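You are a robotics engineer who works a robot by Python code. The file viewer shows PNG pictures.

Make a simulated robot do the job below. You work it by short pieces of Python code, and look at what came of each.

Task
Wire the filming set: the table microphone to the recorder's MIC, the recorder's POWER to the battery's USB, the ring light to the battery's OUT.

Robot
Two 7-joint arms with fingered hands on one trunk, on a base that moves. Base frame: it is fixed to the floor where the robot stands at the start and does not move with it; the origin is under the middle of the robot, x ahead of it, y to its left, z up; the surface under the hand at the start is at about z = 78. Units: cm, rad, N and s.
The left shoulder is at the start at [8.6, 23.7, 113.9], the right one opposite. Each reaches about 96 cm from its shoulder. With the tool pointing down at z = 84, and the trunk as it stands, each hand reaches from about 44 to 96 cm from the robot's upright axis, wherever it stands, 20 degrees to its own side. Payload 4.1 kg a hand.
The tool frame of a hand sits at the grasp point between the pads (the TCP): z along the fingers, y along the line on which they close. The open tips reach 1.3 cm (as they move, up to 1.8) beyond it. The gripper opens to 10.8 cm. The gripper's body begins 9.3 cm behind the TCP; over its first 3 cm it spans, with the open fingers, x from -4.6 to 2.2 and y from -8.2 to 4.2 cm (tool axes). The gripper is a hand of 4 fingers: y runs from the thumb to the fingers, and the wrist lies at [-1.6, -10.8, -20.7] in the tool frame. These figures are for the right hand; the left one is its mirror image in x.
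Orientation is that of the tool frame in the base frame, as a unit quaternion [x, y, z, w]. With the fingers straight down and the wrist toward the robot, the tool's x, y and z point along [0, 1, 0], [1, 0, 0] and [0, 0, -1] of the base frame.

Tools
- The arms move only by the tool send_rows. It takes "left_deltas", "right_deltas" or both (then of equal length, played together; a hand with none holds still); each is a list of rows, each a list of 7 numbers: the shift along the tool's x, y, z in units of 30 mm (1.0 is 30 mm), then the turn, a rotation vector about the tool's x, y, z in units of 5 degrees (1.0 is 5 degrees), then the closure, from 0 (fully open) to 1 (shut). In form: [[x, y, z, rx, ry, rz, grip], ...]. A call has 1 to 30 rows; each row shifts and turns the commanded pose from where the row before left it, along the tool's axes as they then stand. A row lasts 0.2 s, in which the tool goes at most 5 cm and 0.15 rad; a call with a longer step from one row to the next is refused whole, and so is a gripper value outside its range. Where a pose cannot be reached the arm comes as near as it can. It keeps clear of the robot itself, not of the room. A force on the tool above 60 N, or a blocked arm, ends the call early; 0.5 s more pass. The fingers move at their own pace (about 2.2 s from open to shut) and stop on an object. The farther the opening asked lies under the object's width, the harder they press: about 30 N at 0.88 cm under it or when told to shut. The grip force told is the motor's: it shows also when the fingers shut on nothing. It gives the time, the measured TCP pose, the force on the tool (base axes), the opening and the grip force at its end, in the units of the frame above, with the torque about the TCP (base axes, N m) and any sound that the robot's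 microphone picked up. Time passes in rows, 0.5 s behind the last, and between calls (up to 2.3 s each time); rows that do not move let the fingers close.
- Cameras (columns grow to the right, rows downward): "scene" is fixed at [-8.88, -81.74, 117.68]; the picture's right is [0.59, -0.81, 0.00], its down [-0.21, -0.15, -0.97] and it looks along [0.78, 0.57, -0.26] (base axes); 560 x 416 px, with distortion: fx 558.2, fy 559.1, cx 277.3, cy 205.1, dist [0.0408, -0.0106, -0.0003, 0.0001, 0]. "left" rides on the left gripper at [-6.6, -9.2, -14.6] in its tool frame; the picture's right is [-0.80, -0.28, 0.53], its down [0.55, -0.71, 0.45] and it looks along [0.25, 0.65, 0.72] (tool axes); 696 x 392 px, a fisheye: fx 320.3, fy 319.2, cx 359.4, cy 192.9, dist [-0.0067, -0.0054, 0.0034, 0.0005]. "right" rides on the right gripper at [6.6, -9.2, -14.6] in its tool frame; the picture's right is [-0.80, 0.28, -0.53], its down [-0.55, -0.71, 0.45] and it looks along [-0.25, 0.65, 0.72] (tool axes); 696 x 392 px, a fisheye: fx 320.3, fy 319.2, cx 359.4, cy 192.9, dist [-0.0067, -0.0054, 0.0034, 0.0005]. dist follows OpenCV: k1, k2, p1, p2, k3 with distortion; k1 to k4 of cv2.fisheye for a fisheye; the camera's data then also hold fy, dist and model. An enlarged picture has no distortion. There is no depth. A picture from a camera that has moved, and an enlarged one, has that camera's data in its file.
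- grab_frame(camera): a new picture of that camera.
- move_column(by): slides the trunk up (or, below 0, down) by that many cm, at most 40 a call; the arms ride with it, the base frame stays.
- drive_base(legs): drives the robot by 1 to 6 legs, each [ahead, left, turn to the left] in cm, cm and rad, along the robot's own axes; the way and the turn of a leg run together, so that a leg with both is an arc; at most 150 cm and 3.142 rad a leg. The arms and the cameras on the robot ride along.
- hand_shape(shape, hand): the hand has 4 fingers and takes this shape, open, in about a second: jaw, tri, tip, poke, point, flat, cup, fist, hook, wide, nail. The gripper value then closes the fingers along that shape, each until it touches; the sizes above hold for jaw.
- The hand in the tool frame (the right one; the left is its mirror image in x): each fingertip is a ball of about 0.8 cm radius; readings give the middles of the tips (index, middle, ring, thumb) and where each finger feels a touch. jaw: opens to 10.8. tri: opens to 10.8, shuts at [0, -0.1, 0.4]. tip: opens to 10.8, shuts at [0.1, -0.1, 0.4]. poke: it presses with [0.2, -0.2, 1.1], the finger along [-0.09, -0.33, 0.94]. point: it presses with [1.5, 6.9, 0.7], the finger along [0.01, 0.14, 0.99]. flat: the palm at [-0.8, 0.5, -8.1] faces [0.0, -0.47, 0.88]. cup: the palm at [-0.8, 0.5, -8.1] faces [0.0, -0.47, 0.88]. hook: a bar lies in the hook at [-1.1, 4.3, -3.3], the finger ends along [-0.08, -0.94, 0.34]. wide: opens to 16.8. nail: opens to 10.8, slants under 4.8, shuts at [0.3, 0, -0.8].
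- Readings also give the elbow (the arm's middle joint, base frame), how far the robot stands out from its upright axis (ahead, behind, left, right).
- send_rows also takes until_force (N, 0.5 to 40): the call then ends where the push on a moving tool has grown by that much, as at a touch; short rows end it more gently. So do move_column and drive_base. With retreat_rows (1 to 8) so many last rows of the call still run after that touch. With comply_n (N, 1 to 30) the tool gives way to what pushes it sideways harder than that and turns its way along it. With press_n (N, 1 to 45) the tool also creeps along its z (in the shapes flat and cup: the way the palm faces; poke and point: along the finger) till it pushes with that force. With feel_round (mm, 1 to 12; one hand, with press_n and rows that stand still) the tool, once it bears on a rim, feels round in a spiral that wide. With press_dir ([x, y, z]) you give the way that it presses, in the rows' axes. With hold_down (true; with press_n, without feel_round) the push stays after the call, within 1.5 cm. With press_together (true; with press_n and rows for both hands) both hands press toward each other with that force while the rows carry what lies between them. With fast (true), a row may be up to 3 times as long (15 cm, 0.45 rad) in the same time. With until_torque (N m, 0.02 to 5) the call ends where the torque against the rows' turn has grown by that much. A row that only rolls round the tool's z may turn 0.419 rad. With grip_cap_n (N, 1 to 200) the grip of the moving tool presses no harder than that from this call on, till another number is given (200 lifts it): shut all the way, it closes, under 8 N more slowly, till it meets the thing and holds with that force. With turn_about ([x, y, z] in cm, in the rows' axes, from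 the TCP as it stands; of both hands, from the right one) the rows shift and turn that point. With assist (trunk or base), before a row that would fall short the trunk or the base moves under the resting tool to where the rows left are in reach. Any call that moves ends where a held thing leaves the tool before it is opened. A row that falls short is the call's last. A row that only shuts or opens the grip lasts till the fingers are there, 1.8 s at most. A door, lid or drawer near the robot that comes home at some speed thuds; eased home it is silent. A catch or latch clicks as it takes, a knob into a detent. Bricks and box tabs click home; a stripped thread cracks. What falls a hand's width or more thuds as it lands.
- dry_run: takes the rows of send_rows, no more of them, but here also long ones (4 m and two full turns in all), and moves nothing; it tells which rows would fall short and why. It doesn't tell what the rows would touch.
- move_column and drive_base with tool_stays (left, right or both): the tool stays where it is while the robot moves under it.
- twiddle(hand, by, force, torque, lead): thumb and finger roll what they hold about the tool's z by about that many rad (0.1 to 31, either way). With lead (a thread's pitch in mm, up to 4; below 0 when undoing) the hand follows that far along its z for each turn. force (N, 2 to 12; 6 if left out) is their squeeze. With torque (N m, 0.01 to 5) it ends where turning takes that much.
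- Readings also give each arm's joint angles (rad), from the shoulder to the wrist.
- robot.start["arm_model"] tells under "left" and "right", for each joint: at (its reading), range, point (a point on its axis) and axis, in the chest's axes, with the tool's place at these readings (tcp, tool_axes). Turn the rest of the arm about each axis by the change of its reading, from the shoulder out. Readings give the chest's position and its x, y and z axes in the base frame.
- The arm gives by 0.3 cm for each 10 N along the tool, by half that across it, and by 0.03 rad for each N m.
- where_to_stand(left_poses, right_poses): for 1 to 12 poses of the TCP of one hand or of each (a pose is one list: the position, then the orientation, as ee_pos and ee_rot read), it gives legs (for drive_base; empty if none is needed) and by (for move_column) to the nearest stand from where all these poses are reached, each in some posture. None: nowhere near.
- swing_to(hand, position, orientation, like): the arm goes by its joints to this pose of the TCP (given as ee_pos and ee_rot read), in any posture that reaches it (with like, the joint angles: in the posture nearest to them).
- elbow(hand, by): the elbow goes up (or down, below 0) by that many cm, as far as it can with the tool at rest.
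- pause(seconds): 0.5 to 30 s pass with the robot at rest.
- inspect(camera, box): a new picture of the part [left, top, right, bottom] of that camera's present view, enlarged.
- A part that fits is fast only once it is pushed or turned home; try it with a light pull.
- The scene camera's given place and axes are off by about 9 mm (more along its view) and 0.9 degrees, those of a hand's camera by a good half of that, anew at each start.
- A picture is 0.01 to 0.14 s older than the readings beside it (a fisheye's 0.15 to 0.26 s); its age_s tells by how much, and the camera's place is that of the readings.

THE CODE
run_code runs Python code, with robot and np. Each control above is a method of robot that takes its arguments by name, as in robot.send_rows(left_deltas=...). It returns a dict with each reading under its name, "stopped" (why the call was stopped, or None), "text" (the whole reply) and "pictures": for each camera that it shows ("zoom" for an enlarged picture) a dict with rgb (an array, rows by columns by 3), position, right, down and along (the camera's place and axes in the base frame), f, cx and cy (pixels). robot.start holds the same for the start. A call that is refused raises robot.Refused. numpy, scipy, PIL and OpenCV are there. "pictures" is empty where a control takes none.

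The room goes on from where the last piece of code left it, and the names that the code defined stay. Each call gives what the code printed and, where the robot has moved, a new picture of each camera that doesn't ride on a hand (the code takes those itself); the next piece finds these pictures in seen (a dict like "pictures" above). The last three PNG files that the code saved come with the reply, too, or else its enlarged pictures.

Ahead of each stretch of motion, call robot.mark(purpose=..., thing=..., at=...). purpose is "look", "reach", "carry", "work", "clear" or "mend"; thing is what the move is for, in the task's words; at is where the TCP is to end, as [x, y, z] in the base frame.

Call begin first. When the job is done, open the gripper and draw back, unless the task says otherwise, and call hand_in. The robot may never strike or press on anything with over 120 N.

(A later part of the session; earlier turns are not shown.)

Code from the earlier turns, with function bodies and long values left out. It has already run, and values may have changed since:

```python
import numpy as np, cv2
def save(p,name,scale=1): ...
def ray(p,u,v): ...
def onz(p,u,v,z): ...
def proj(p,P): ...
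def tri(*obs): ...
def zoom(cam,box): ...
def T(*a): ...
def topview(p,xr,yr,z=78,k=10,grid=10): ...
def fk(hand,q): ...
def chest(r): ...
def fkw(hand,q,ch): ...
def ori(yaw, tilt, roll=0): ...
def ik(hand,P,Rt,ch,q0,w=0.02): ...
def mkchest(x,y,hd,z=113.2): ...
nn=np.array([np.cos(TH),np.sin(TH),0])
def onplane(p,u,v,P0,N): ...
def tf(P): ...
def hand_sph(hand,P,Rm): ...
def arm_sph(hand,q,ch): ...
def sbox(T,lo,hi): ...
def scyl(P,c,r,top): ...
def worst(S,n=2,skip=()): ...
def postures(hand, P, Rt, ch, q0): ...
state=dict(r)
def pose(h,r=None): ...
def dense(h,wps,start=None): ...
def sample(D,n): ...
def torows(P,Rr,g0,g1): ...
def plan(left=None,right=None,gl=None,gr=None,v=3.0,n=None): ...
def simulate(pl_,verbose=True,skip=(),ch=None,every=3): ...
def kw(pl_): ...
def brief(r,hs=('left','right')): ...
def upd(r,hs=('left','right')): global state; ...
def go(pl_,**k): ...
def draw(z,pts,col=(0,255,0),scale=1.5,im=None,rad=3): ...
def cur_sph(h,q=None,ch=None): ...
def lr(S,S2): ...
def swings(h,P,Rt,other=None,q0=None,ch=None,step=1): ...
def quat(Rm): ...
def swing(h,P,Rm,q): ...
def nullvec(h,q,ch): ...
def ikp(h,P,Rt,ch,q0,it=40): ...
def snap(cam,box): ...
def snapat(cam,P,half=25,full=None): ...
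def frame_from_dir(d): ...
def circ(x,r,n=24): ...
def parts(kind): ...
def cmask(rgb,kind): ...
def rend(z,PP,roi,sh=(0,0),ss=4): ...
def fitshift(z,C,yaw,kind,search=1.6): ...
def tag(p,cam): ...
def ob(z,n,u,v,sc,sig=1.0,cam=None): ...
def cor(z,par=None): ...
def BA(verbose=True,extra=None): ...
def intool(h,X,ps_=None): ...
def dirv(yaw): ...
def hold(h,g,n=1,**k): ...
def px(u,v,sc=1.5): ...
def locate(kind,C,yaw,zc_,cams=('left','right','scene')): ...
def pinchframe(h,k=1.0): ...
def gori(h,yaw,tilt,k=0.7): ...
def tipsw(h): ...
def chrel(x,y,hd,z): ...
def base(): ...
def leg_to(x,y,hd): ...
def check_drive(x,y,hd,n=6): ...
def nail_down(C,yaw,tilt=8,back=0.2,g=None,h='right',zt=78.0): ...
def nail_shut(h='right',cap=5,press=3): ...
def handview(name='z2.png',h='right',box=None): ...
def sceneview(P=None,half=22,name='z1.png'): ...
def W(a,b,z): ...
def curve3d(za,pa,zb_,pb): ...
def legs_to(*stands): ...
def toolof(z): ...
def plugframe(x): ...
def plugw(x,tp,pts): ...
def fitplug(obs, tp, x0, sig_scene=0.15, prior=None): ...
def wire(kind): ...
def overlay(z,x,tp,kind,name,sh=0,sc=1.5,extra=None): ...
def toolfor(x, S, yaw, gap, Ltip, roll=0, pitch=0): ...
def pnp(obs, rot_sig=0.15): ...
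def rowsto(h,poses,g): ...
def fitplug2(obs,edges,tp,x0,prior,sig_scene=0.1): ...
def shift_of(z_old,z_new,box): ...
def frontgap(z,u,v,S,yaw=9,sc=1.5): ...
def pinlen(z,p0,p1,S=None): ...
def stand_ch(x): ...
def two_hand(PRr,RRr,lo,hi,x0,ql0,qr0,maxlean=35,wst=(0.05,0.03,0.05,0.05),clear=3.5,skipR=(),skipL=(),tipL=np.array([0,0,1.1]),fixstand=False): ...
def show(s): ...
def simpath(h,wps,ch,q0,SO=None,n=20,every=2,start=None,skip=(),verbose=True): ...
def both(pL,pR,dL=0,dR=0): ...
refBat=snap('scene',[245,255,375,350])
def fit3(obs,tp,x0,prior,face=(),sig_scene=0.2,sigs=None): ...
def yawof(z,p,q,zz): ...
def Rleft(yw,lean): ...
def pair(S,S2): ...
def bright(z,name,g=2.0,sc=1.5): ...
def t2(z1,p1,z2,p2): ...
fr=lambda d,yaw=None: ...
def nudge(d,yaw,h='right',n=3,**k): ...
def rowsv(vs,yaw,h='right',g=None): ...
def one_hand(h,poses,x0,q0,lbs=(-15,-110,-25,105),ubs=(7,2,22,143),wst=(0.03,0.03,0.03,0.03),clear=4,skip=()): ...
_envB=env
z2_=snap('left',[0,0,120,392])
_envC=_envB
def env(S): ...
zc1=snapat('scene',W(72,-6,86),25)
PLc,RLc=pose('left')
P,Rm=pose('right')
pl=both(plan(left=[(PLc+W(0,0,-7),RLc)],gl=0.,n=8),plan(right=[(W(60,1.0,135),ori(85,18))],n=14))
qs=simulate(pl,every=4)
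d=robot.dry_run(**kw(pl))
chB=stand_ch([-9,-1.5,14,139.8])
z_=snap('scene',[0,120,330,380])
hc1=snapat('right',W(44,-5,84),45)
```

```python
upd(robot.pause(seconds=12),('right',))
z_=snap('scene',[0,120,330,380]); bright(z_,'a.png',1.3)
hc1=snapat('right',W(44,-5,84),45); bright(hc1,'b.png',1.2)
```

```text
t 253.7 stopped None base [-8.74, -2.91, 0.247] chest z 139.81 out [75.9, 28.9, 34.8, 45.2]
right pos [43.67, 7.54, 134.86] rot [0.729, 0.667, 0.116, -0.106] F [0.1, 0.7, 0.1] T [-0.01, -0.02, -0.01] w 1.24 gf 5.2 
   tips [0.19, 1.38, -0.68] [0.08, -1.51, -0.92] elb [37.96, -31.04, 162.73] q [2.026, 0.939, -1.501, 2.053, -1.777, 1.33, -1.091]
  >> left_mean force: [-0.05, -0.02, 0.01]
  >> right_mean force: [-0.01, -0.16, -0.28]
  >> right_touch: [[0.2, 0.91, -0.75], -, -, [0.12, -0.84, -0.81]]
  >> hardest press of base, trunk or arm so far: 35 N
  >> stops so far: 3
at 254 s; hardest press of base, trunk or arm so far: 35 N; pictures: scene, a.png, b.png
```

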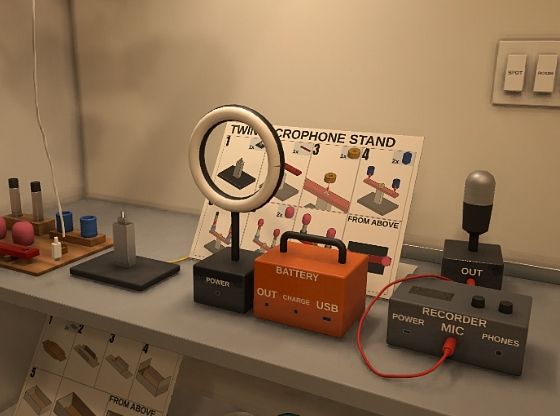

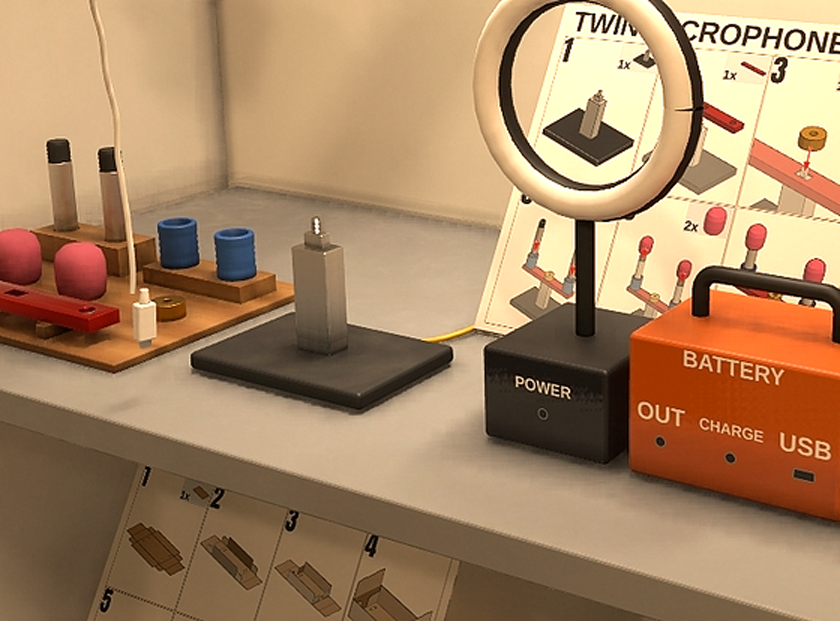

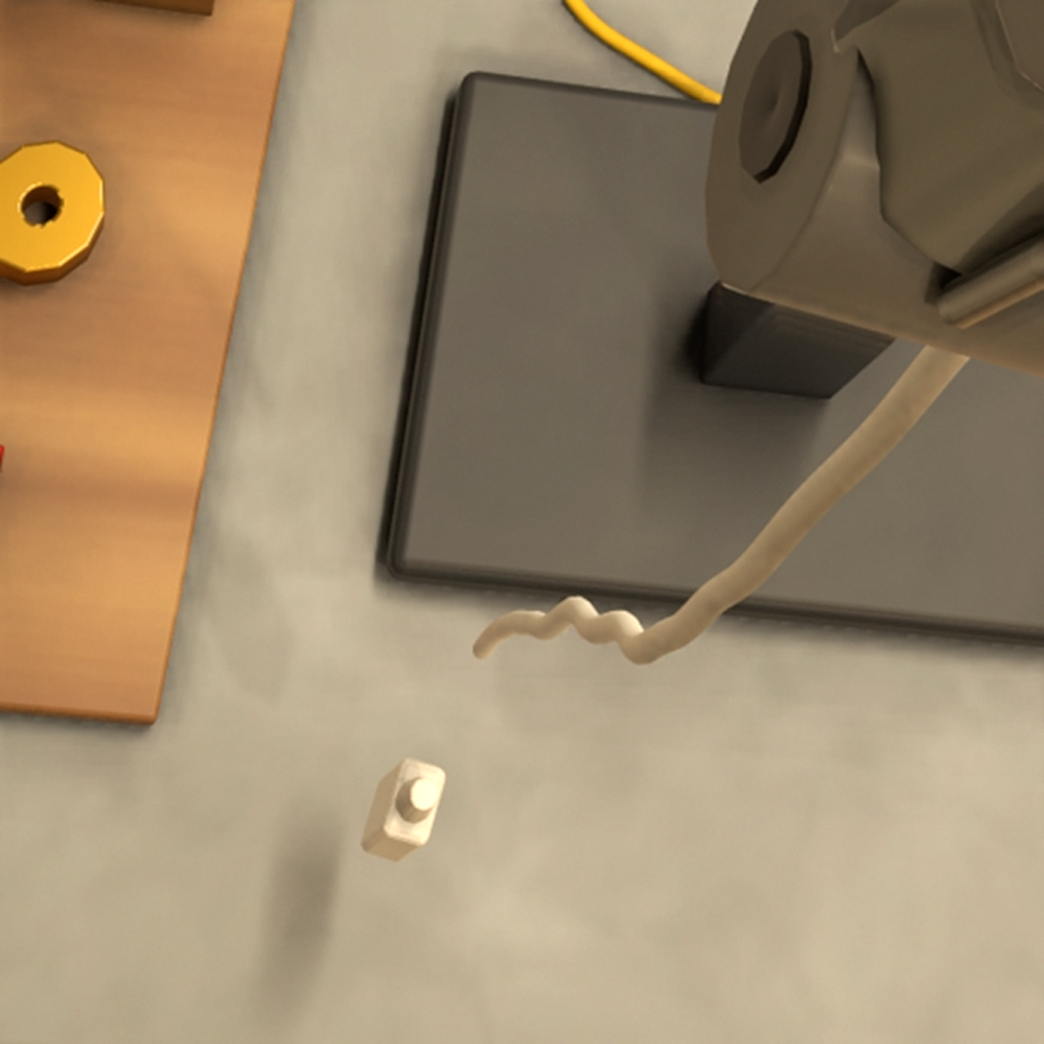

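```python
P,Rm=pose('right')
wr=[(W(44.9,0.5,130.8),Rm),(W(45.0,-3.5,126.5),ori(80,18))]
pl=plan(right=wr,n=18); go(pl)
z_=snap('scene',[0,120,330,380]); bright(z_,'a.png',1.3)
hc1=snapat('right',W(44,-5,80),45); bright(hc1,'b.png',1.2)
```

```text
t 260.7 stopped None base [-8.74, -2.91, 0.247] chest z 139.81 out [75.9, 28.9, 34.8, 47.3]
right pos [45.05, 3.8, 126.5] rot [0.755, 0.638, 0.118, -0.101] F [-0.7, -0.1, 0.2] T [0.02, 0.0, -0.02] w 1.28 gf 5.3 
   tips [0.19, 1.38, -0.68] [0.08, -1.51, -0.92] elb [39.94, -32.23, 158.6] q [1.894, 0.953, -1.578, 2.161, -1.969, 1.333, -0.915]
  >> right_touch: [[0.22, 0.8, -0.73], -, -, [0.08, -0.84, -0.82]]
  >> right joints allow a turn about the tool's z of: [6.283, -1.222]
  >> hardest press of base, trunk or arm so far: 35 N
  >> stops so far: 3
  err right [0.06 0.22 0.  ] [-0.12  0.13  0.42]
at 261 s; hardest press of base, trunk or arm so far: 35 N; pictures: scene, a.png, b.png
```

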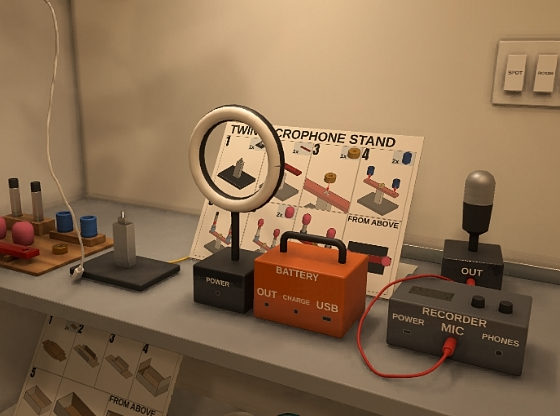

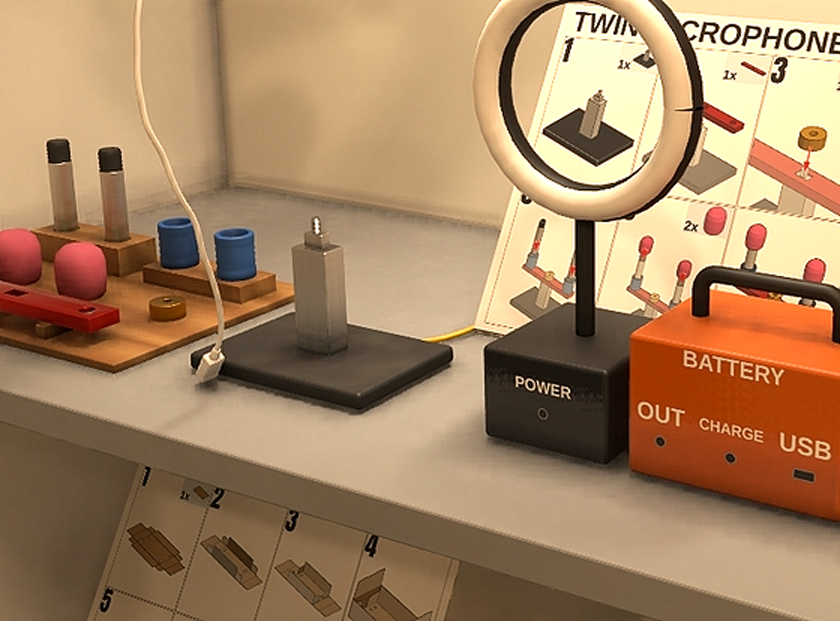

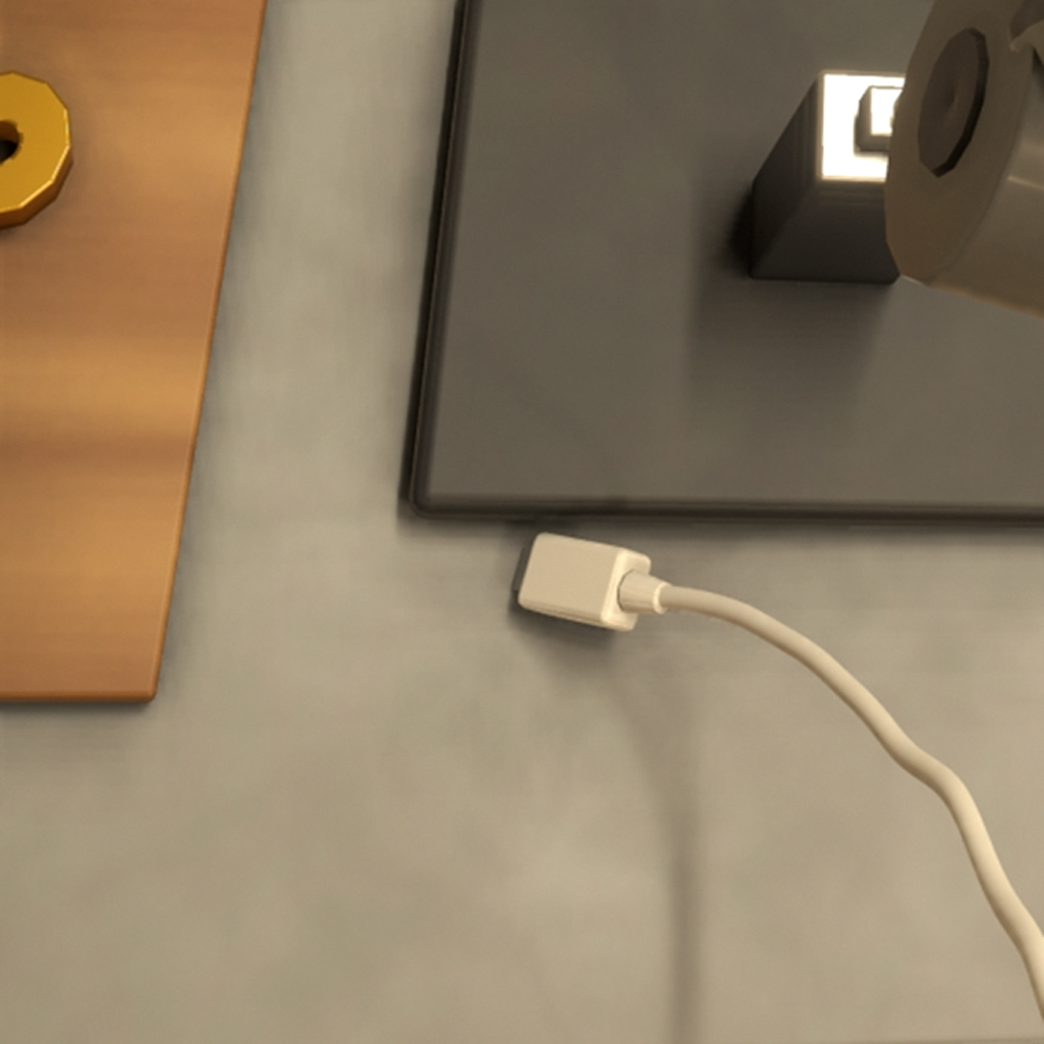

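```python
def sockpt(z,uv,a): return onplane(cor(z),*px(*uv),W(a,0,0),nn)
print('USB',tf(sockpt(refBat,(527,415),48.1)),'OUT',tf(sockpt(refBat,(140,325),48.1)),'CHARGE',tf(sockpt(refBat,(328,369),48.1)))
print('bottom edge',tf(onz(cor(refBat),*px(70,405),78.05)),tf(onz(cor(refBat),*px(610,539),78.05)))
wr=[(W(45.0,-24,108),ori(56,19)),(W(44.5,-43,91),ori(28,20)),(W(44.0,-52.6,83.5),ori(9,20))]
pl=plan(right=wr,v=2.7); print(len(pl['right']['rows'])); simulate(pl,skip=('table',),every=2); d=robot.dry_run(**kw(pl)); print(d['text'][:60])
```

```text
USB [ 48.1  -52.83  80.73] OUT [ 48.1  -42.8   80.71] CHARGE [ 48.1  -47.8   80.72]
bottom edge [ 48.3  -40.78  78.05] [ 48.29 -54.91  78.05]
27
0  r [ 45.   4. 126.] e0.0 elb[ 40. -32. 158.] [(18.0, 'lamp', 22), (22.5, 'rail', 22)] LR 18.5
2  r [ 45.   1. 124.] e0.0 elb[ 40. -34. 157.] [(18.8, 'lamp', 22), (23.6, 'rail', 22)] LR 20.5
4  r [ 46.  -2. 121.] e0.0 elb[ 40. -36. 155.] [(19.9, 'ring', 7), (20.3, 'lamp', 22)] LR 24.1
6  r [ 47.  -6. 117.] e0.0 elb[ 40. -38. 153.] [(15.2, 'ring', 7), (22.2, 'lamp', 22)] LR 27.8
8  r [ 47. -10. 114.] e0.0 elb[ 40. -41. 151.] [(11.0, 'ring', 7), (24.0, 'post', 0)] LR 30.9
10  r [ 48. -14. 110.] e0.0 elb[ 39. -43. 149.] [(6.9, 'ring', 0), (20.2, 'ringpole', 0)] LR 33.3
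12  r [ 48. -18. 107.] e0.0 elb[ 38. -44. 146.] [(4.5, 'ring', 1), (15.7, 'ringpole', 0)] LR 33.3
14  r [ 49. -22. 103.] e0.0 elb[ 37. -46. 144.] [(4.9, 'ring', 1), (11.8, 'ringpole', 0)] LR 33.4
16  r [ 49. -26. 100.] e0.0 elb[ 37. -47. 142.] [(6.0, 'ring', 1), (9.3, 'ringpole', 0)] LR 33.5
18  r [ 50. -29.  96.] e0.0 elb[ 36. -48. 141.] [(5.4, 'ring', 1), (8.5, 'handle', 0)] LR 33.5
20  r [ 50. -33.  93.] e0.0 elb[ 36. -49. 139.] [(6.1, 'bat', 0), (6.6, 'handle', 0)] LR 33.6
22  r [ 51. -37.  89.] e0.0 elb[ 35. -49. 137.] [(3.5, 'bat', 0), (6.6, 'handle', 0)] LR 33.6
24  r [ 51. -41.  86.] e0.0 elb[ 35. -49. 134.] [(2.7, 'bat', 0), (5.6, 'ring', 16)] LR 33.7
26  r [ 52. -44.  84.] e0.0 elb[ 34. -49. 133.] [(3.1, 'bat', 0), (4.9, 'ring', 16)] LR 33.7
27  r [ 52. -45.  84.] e0.0 elb[ 34. -49. 132.] [(3.2, 'bat', 0), (4.7, 'ring', 17)] LR 33.7
q end {'right': array([ 0.94,  1.16, -1.86,  1.53, -2.55,  1.08, -0.11])}
every row is in reach
right fingertips at the last pose, as
at 261 s; hardest press of base, trunk or arm so far: 35 N; pictures: scene
```

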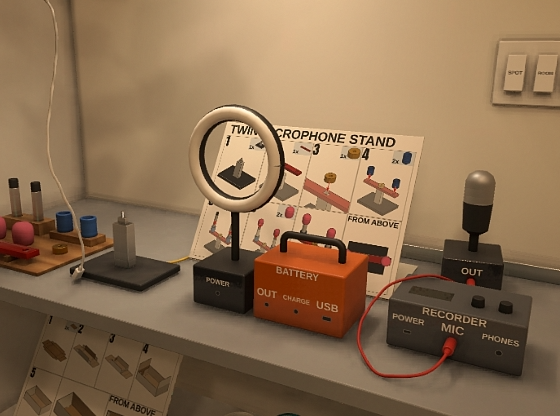

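```python
robot.mark(purpose='carry',thing='USB-A plug to the battery USB',at=[float(x) for x in wr[-1][0]])
go(pl)
P,Rm=pose('right')
z_=snap('scene',[60,220,420,416]); bright(z_,'a.png',1.3)
hA=snapat('right',P+Rm@[2,0,1],75); bright(hA,'b.png',1.3); zA=snapat('scene',P+Rm@[0.5,0,0],28); bright(zA,'c.png',1.3)
```

```text
t 267.5 stopped None base [-8.74, -2.91, 0.247] chest z 139.94 out [75.9, 28.9, 34.8, 62.7]
right pos [51.5, -45.31, 83.59] rot [0.982, 0.077, 0.175, -0.015] F [-1.2, 0.6, -0.7] T [0.01, 0.02, -0.02] w 1.37 gf 5.5 
   tips [0.33, 1.39, -0.8] [0.08, -1.51, -0.92] elb [34.13, -48.7, 132.97] q [0.948, 1.162, -1.881, 1.553, -2.562, 1.073, -0.077]
  >> right_touch: [[0.21, 0.91, -0.85], -, -, [0.09, -0.76, -0.9]]
  >> right joints allow a turn about the tool's z of: [6.283, -0.349]
  >> hardest press of base, trunk or arm so far: 35 N
  >> stops so far: 3
  err right [-0.19 -0.24  0.09] [ 0.18 -0.2  -0.01]
at 268 s; hardest press of base, trunk or arm so far: 35 N; pictures: scene, a.png, b.png, c.png
```

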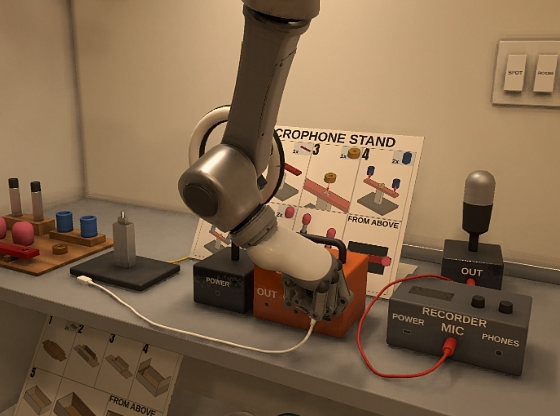

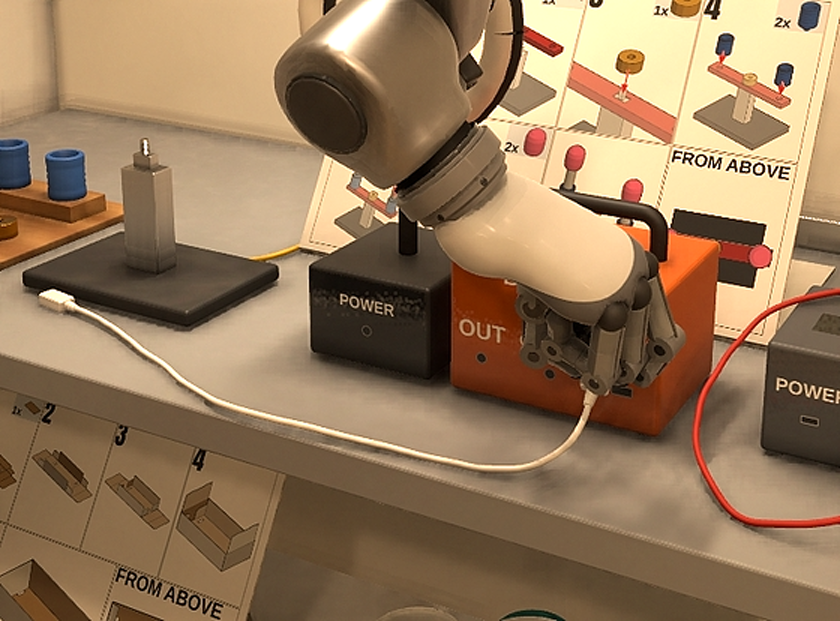

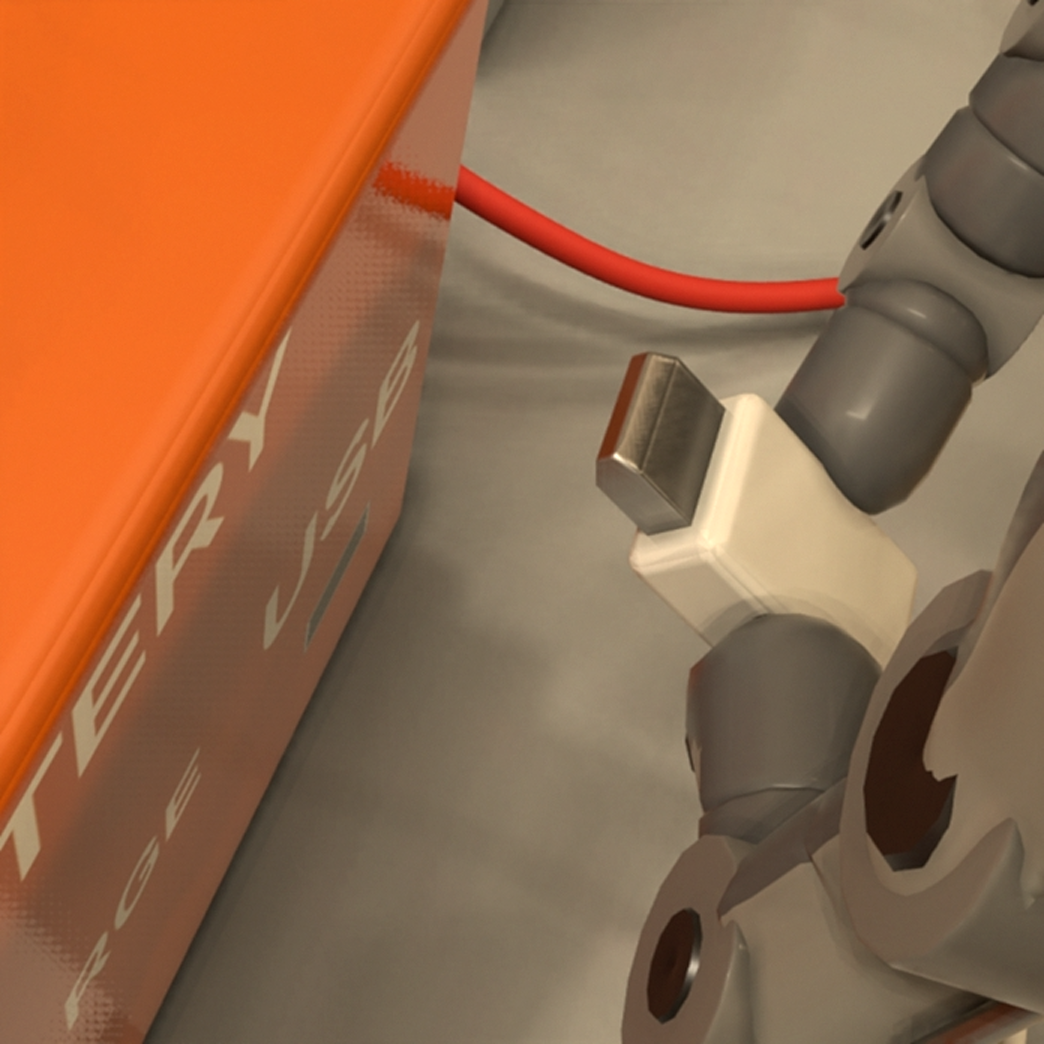

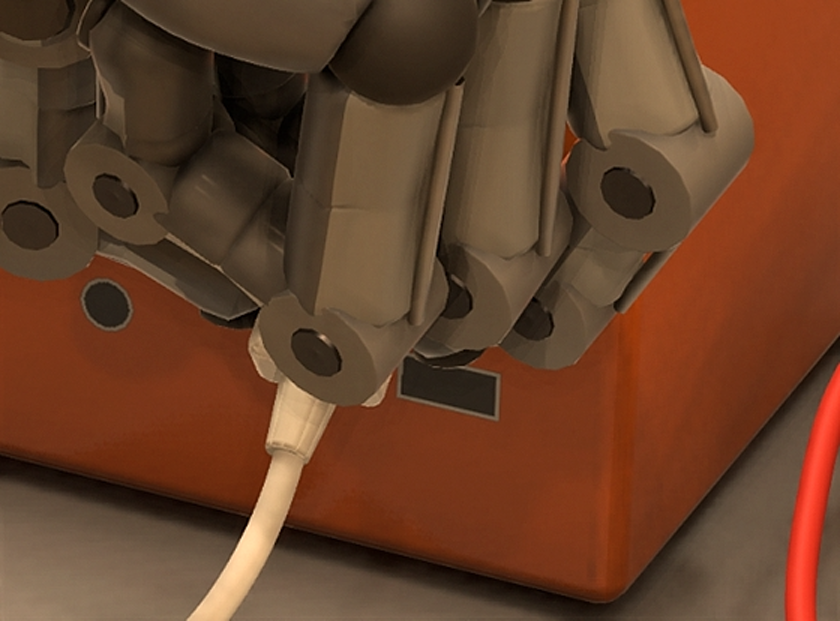

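```python
P,Rm=pose('right'); print(tf(P))
Pe=W(44.75,-52.8,77.85)
robot.mark(purpose='mend',thing='USB-A plug: level it on the counter',at=[float(x) for x in Pe])
pl=plan(right=[(W(43.9,-52.8,80.2),Rm),(W(44.0,-52.8,79.3),Rm),(W(44.55,-52.8,78.55),Rm),(Pe,Rm)],n=14)
go(pl,until_force=3.5)
P,Rm=pose('right'); print(tf(P))
hA=snapat('right',P+Rm@[2,0,-1],75); bright(hA,'b.png',1.3); zA=snapat('scene',P+Rm@[0.5,0,0],28); bright(zA,'c.png',1.3)
```

```text
[ 43.78 -52.81  83.59]
t 271.0 stopped stopped in row 14 (right hand): the force on the tool changed by as much as was asked; the commanded pose now lies on the row's line, as far along as the tool got base [-8.74, -2.91, 0.247] chest z 139.94 out [75.9, 28.9, 34.8, 61.2]
right pos [52.36, -45.34, 78.06] rot [0.982, 0.076, 0.175, -0.014] F [-0.2, 0.0, 2.5] T [-0.03, 0.02, -0.02] w 1.21 gf 7.9 
   tips [0.3, 1.3, -0.86] [0.19, -1.39, -0.89] elb [34.68, -46.36, 128.19] q [0.864, 1.038, -1.859, 1.349, -2.573, 0.997, -0.084]
  >> right_touch: [[0.01, 0.93, -0.47], -, -, [-0.16, -0.77, -0.51]]
  >> right joints allow a turn about the tool's z of: [6.283, -0.349]
  >> hardest press of base, trunk or arm so far: 35 N
  >> stops so far: 3
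  >> stopped in row 14 (right hand): the force on the tool changed by as much as was asked; the commanded pose now lies on the row's line, as far along as the tool got
  err right [-0.1  -0.19  0.21] [-0.09 -0.01 -0.13]
[ 44.62 -52.97  78.06]
at 271 s; hardest press of base, trunk or arm so far: 35 N; pictures: scene, b.png, c.png
```

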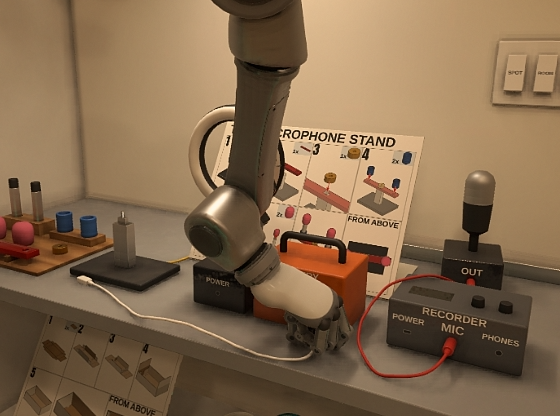

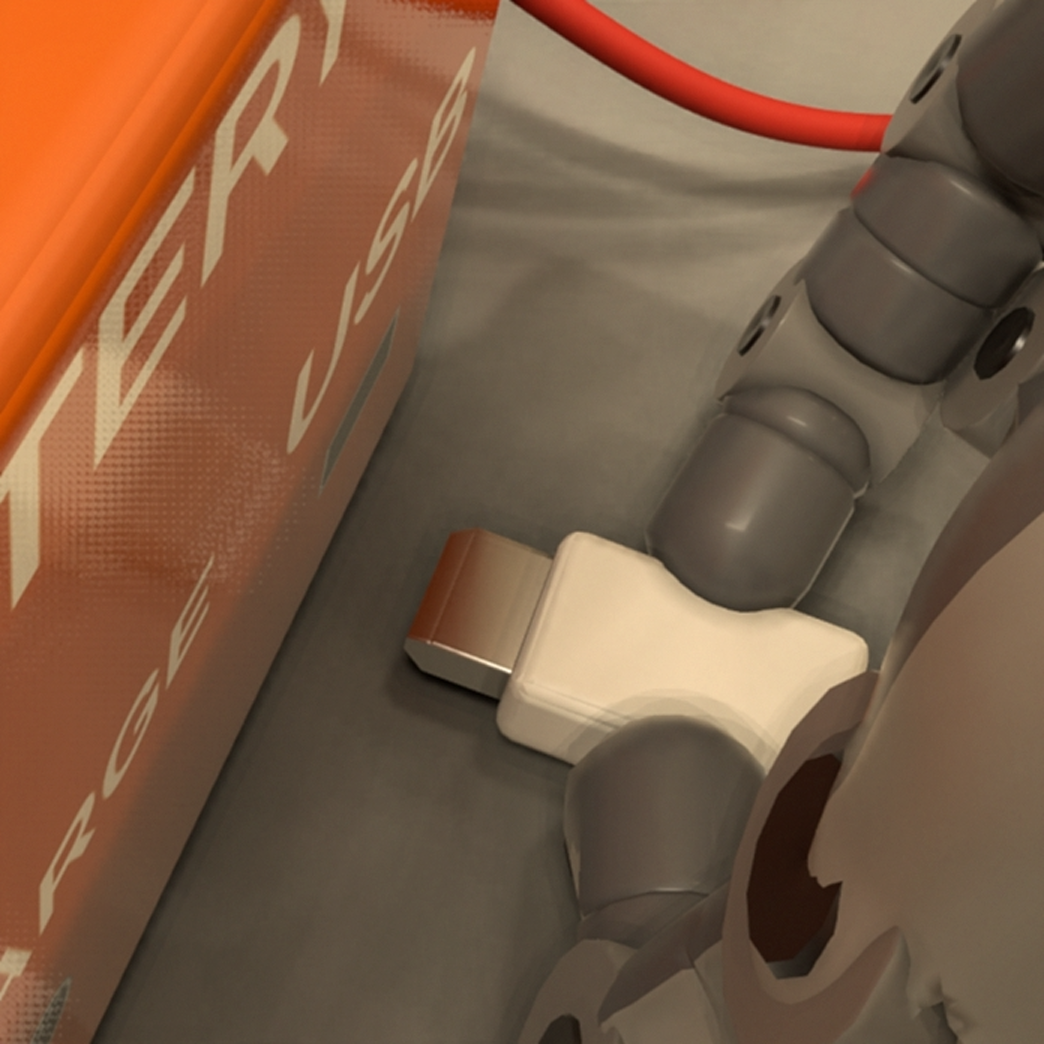

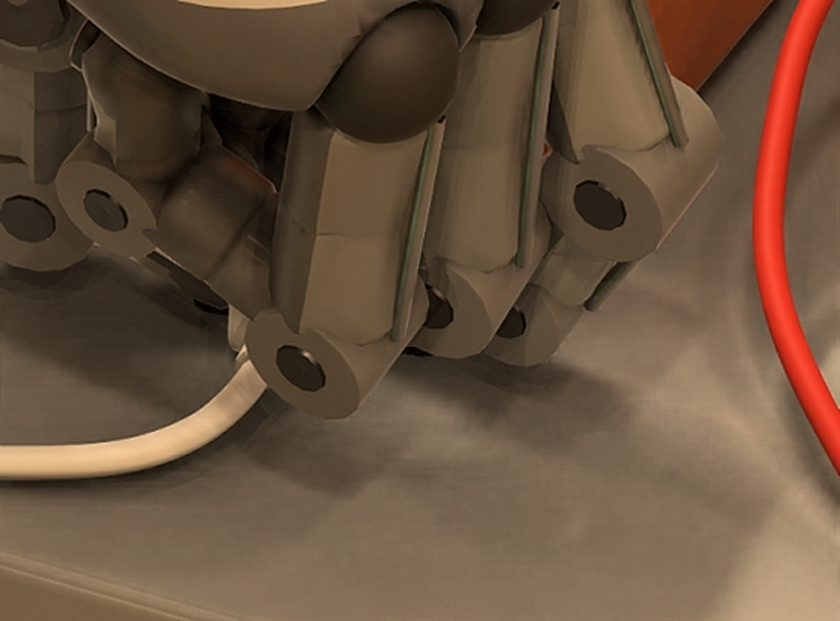

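```python
full=robot.grab_frame(camera='right')['pictures']['right']
save(full,'r_full.png',1.5)
zA=snapat('right',W(46.3,-52.9,79.3),half=42,full=full)
bright(zA,'zA.png',1.6)
print(zA['rgb'].shape)
zS=snapat('scene',W(45.5,-52.9,79.5),half=30)
bright(zS,'zS.png',1.2)
print(toolof(zA), pose('right'))
```

```text
(696, 696, 3)
(array([ 52.35, -45.25,  77.93]), array([[ 0.93,  0.16,  0.34],
       [ 0.14, -0.99,  0.06],
       [ 0.35, -0.  , -0.94]])) (array([ 52.36, -45.34,  78.06]), array([[ 0.93,  0.15,  0.34],
       [ 0.14, -0.99,  0.05],
       [ 0.35, -0.  , -0.94]]))
at 271 s; hardest press of base, trunk or arm so far: 35 N; pictures: r_full.png, zA.png, zS.png
```

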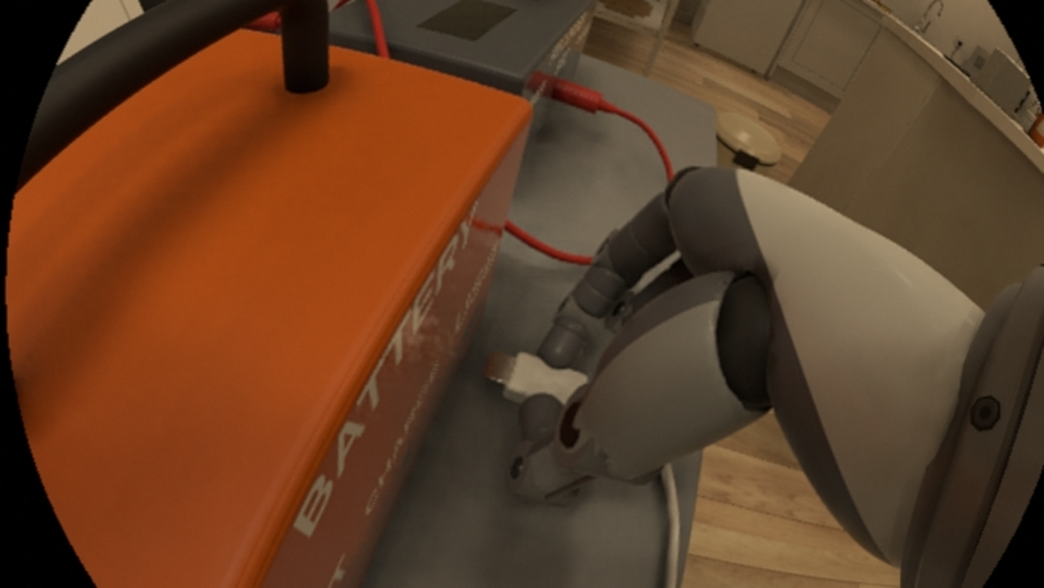

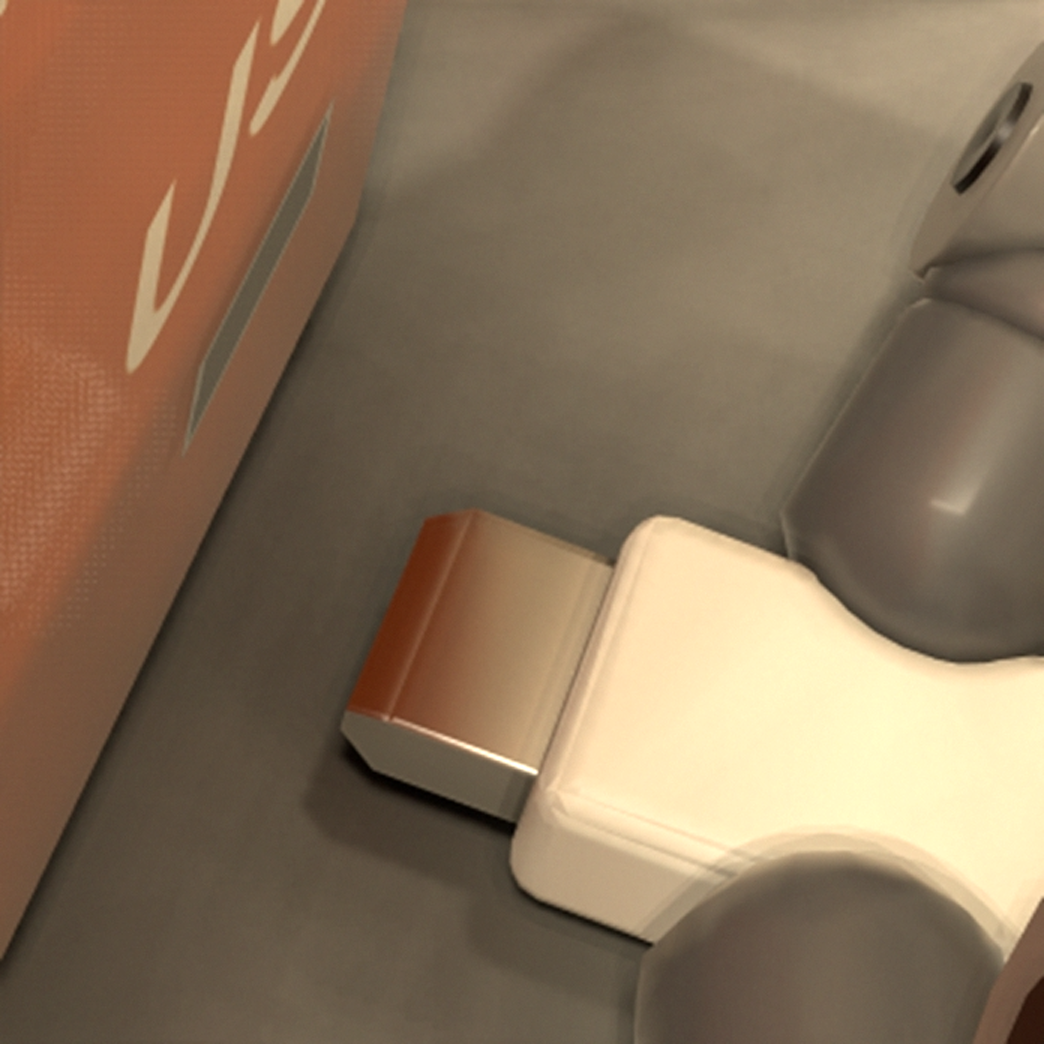

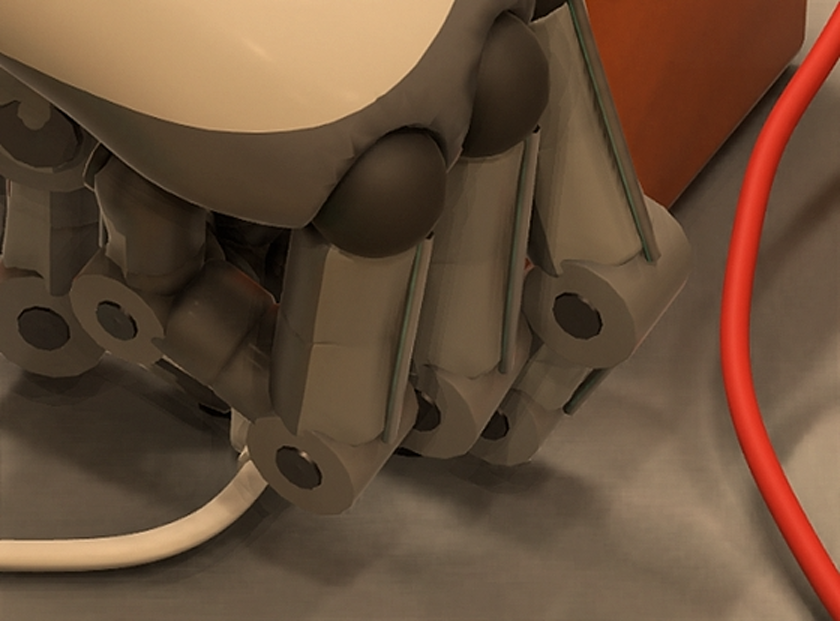

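```python
c=cor(zA)
for zt in (78.6,78.7,78.8):
    pts={k:tf(onz(c,*px(*uv),zt)) for k,uv in dict(fR=(473,510),fL=(390,718),rR=(612,565),rL=(537,772)).items()}
    print(zt,{k:v.round(2) for k,v in pts.items()})
    ax=(pts['fR']+pts['fL']-pts['rR']-pts['rL'])/2; cr=pts['fL']-pts['fR']
    print(' axis yaw rel',np.degrees(np.arctan2(ax[1],ax[0])).round(1),'len',np.linalg.norm(ax).round(2),'cross yaw',(np.degrees(np.arctan2(cr[1],cr[0]))-90).round(1),'w',np.linalg.norm(cr).round(3))
print('body bottom edge',tf(onz(c,*px(530,893),78.1)).round(2),tf(onz(c,*px(650,941),78.1)).round(2))
for a_ in (48.0,48.1,48.2,48.3):
    e=[tf(sockpt(zA,uv,a_)).round(2) for uv in [(333,100),(315,197),(183,455),(200,362)]]
    print(a_,e,np.mean(e,0).round(2))
print('battery bottom edge',[tf(onz(c,*px(*uv),78.05)).round(2) for uv in [(357,220),(0,965)]])
print(tf(c['position']), tf(tipsw('right')))
```

```text
78.6 {'fR': array([ 46.8 , -53.57,  78.6 ]), 'fL': array([ 46.78, -52.42,  78.6 ]), 'rR': array([ 46.11, -53.56,  78.6 ]), 'rL': array([ 46.09, -52.43,  78.6 ])}
 axis yaw rel 0.1 len 0.69 cross yaw 1.0 w 1.155
78.7 {'fR': array([ 46.79, -53.51,  78.7 ]), 'fL': array([ 46.78, -52.36,  78.7 ]), 'rR': array([ 46.11, -53.5 ,  78.7 ]), 'rL': array([ 46.08, -52.37,  78.7 ])}
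 axis yaw rel 0.1 len 0.69 cross yaw 1.0 w 1.147
78.8 {'fR': array([ 46.79, -53.45,  78.8 ]), 'fL': array([ 46.77, -52.31,  78.8 ]), 'rR': array([ 46.11, -53.44,  78.8 ]), 'rL': array([ 46.08, -52.32,  78.8 ])}
 axis yaw rel 0.1 len 0.68 cross yaw 1.0 w 1.14
body bottom edge [ 45.92 -52.12  78.1 ] [ 45.34 -52.11  78.1 ]
48.0 [array([ 48.  , -54.32,  80.17]), array([ 48.  , -54.39,  79.33]), array([ 48.  , -52.75,  79.5 ]), array([ 48.  , -52.74,  80.26])] [ 48.   -53.55  79.82]
48.1 [array([ 48.1 , -54.82,  79.5 ]), array([ 48.1 , -54.89,  78.61]), array([ 48.1 , -53.18,  78.79]), array([ 48.1 , -53.17,  79.59])] [ 48.1  -54.02  79.12]
48.2 [array([ 48.2 , -55.32,  78.82]), array([ 48.2 , -55.4 ,  77.89]), array([ 48.2 , -53.6 ,  78.08]), array([ 48.2 , -53.59,  78.92])] [ 48.2  -54.48  78.43]
48.3 [array([ 48.3 , -55.82,  78.15]), array([ 48.3 , -55.9 ,  77.17]), array([ 48.3 , -54.03,  77.37]), array([ 48.3 , -54.01,  78.24])] [ 48.3  -54.94  77.73]
battery bottom edge [array([ 47.94, -55.25,  78.05]), array([ 47.95, -50.94,  78.05])]
[ 45.98 -44.16  93.85] [[ 44.6  -54.27  78.97]
 [ 41.62 -52.8   83.66]
 [ 39.66 -52.47  83.59]
 [ 44.5  -51.58  78.96]]
at 271 s; hardest press of base, trunk or arm so far: 35 N; pictures: none, as the robot has not moved
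```

```python
print('socket on z',[tf(onz(c,*px(258,278),zz)).round(2) for zz in (80.6,80.75,80.9)])
P0A,R0A=pose('right')
tgt=P0A+W(0.45,0.03,2.3)
robot.mark(purpose='carry',thing="white lead's USB-A plug to the battery's USB",at=[float(x) for x in tgt])
p=plan(right=[(P0A+W(0.1,0.0,1.6),R0A),(tgt,R0A)],n=8)
go(p)
zA2=snapat('right',W(47.0,-52.9,80.75),half=36)
bright(zA2,'zA.png',1.6)
print(toolof(zA2)[0],tf(pose('right')[0]))
```

```text
socket on z [array([ 47.89, -53.01,  80.6 ]), array([ 47.87, -52.91,  80.75]), array([ 47.84, -52.81,  80.9 ])]
t 273.1 stopped None base [-8.74, -2.91, 0.247] chest z 139.94 out [75.9, 28.9, 34.8, 61.1]
right pos [52.85, -45.06, 80.25] rot [0.982, 0.077, 0.175, -0.015] F [0.6, -0.4, 0.0] T [-0.01, 0.0, 0.0] w 1.21 gf 5.2 
   tips [0.3, 1.3, -0.86] [0.19, -1.39, -0.89] elb [34.5, -46.91, 130.15] q [0.899, 1.08, -1.857, 1.412, -2.559, 1.023, -0.101]
  >> right_touch: [[0.21, 0.91, -0.69], -, -, [0.05, -0.82, -0.67]]
  >> right joints allow a turn about the tool's z of: [6.283, -0.349]
  >> hardest press of base, trunk or arm so far: 35 N
  >> stops so far: 3
  err right [ 0.05  0.18 -0.11] [0.09 0.01 0.13]
[ 52.82 -45.    80.16] [ 45.15 -52.77  80.25]
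at 273 s; hardest press of base, trunk or arm so far: 35 N; pictures: scene, zA.png
```

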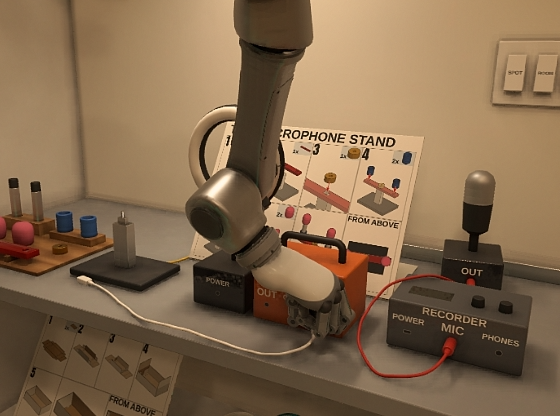

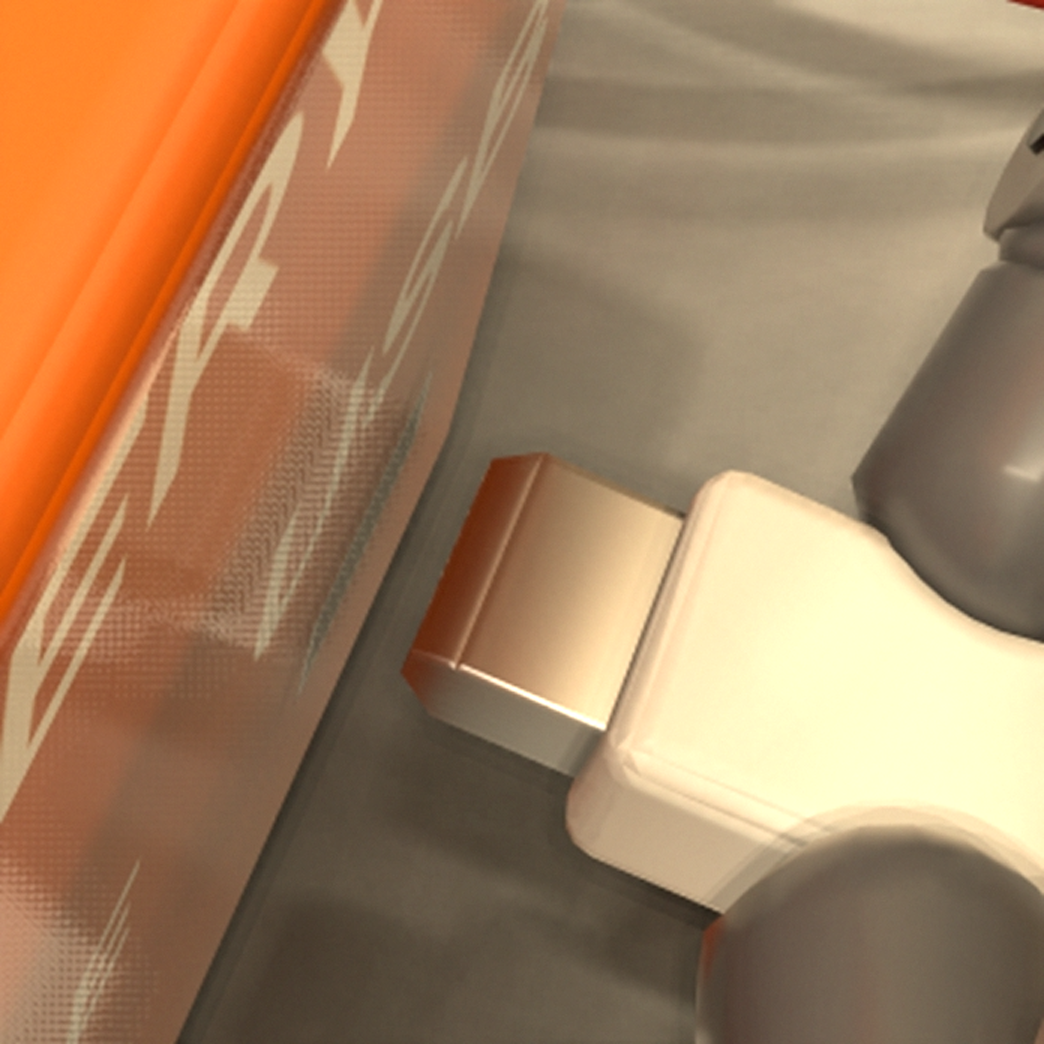

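```python
c2=cor(zA2); t1=toolof(zA); t2_=toolof(zA2)
old={k:onz(c,*px(*uv),78.68) for k,uv in dict(fR=(473,510),fL=(390,718),rR=(612,565),rL=(537,772)).items()}
new=dict(fR=(543,453),fL=(458,665),rR=(686,515),rL=(606,725))
for k,X in old.items():
    Xt=t1[1].T@(X-t1[0]); Xn=t2_[1]@Xt+t2_[0]
    print(k,'pred',((proj(c2,Xn)[0]+.5)*1.5-.5).round(0),'seen',new[k],tf(Xn).round(2))
for zz in (80.6,80.75,80.9): print('sock',tf(onz(c2,*px(365,535),zz)).round(2))
print('bottom edge',[tf(onz(c2,*px(*uv),78.05)).round(2) for uv in [(447,435),(180,1040)]])
print({k:tf(onz(c2,*px(*uv),80.91)).round(2) for k,uv in new.items()})
```

```text
fR pred [534. 475.] seen (543, 453) [ 47.31 -53.35  80.91]
fL pred [449. 686.] seen (458, 665) [ 47.29 -52.2   80.91]
rR pred [676. 531.] seen (686, 515) [ 46.62 -53.34  80.91]
rL pred [599. 741.] seen (606, 725) [ 46.59 -52.21  80.91]
sock [ 47.92 -52.92  80.6 ]
sock [ 47.91 -52.84  80.75]
sock [ 47.89 -52.75  80.9 ]
bottom edge [array([ 47.98, -55.15,  78.05]), array([ 47.97, -51.48,  78.05])]
{'fR': array([ 47.31, -53.47,  80.91]), 'fL': array([ 47.29, -52.31,  80.91]), 'rR': array([ 46.6 , -53.44,  80.91]), 'rL': array([ 46.59, -52.3 ,  80.91])}
at 273 s; hardest press of base, trunk or arm so far: 35 N; pictures: none, as the robot has not moved
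```

```python
refBat2=snap('scene',[245,255,375,350])
P,_=pose('right')
robot.mark(purpose='work',thing="push the USB-A plug into the battery's USB",at=[float(x) for x in P+W(1.3,0,0)])
r=robot.send_rows(right_deltas=rowsv([(0.12,0.0,0.008)]*4+[(0.1,0,0)]*8,9),until_force=4); upd(r,('right',))
print('moved',tf(pose('right')[0]-P).round(2),'F',tf(np.array(state['right_contact_force'])).round(1))
zA3=snapat('right',W(47.3,-52.9,80.75),half=36)
bright(zA3,'zA.png',1.6)
```

```text
t 275.8 stopped stopped in row 11 (right hand): the force on the tool changed by as much as was asked; the commanded pose now lies on the row's line, as far along as the tool got base [-8.73, -2.91, 0.247] chest z 139.94 out [75.9, 28.9, 34.8, 61.2]
right pos [53.57, -44.95, 80.45] rot [0.982, 0.077, 0.175, -0.015] F [-1.3, -0.5, 0.3] T [-0.01, -0.03, -0.02] w 1.11 gf 10.9 
   tips [0.45, 1.3, -0.83] [0.09, -1.34, -0.92] elb [34.78, -46.8, 130.06] q [0.904, 1.077, -1.854, 1.396, -2.546, 1.018, -0.117]
  >> right_touch: [[0.24, 1.01, -0.57], -, -, [0.06, -0.72, -0.7]]
  >> right joints allow a turn about the tool's z of: [6.283, -0.349]
  >> hardest press of base, trunk or arm so far: 35 N
  >> stops so far: 3
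  >> stopped in row 11 (right hand): the force on the tool changed by as much as was asked; the commanded pose now lies on the row's line, as far along as the tool got
moved [ 0.73 -0.    0.2 ] F [-1.4 -0.3  0.3]
at 276 s; hardest press of base, trunk or arm so far: 35 N; pictures: scene, zA.png
```

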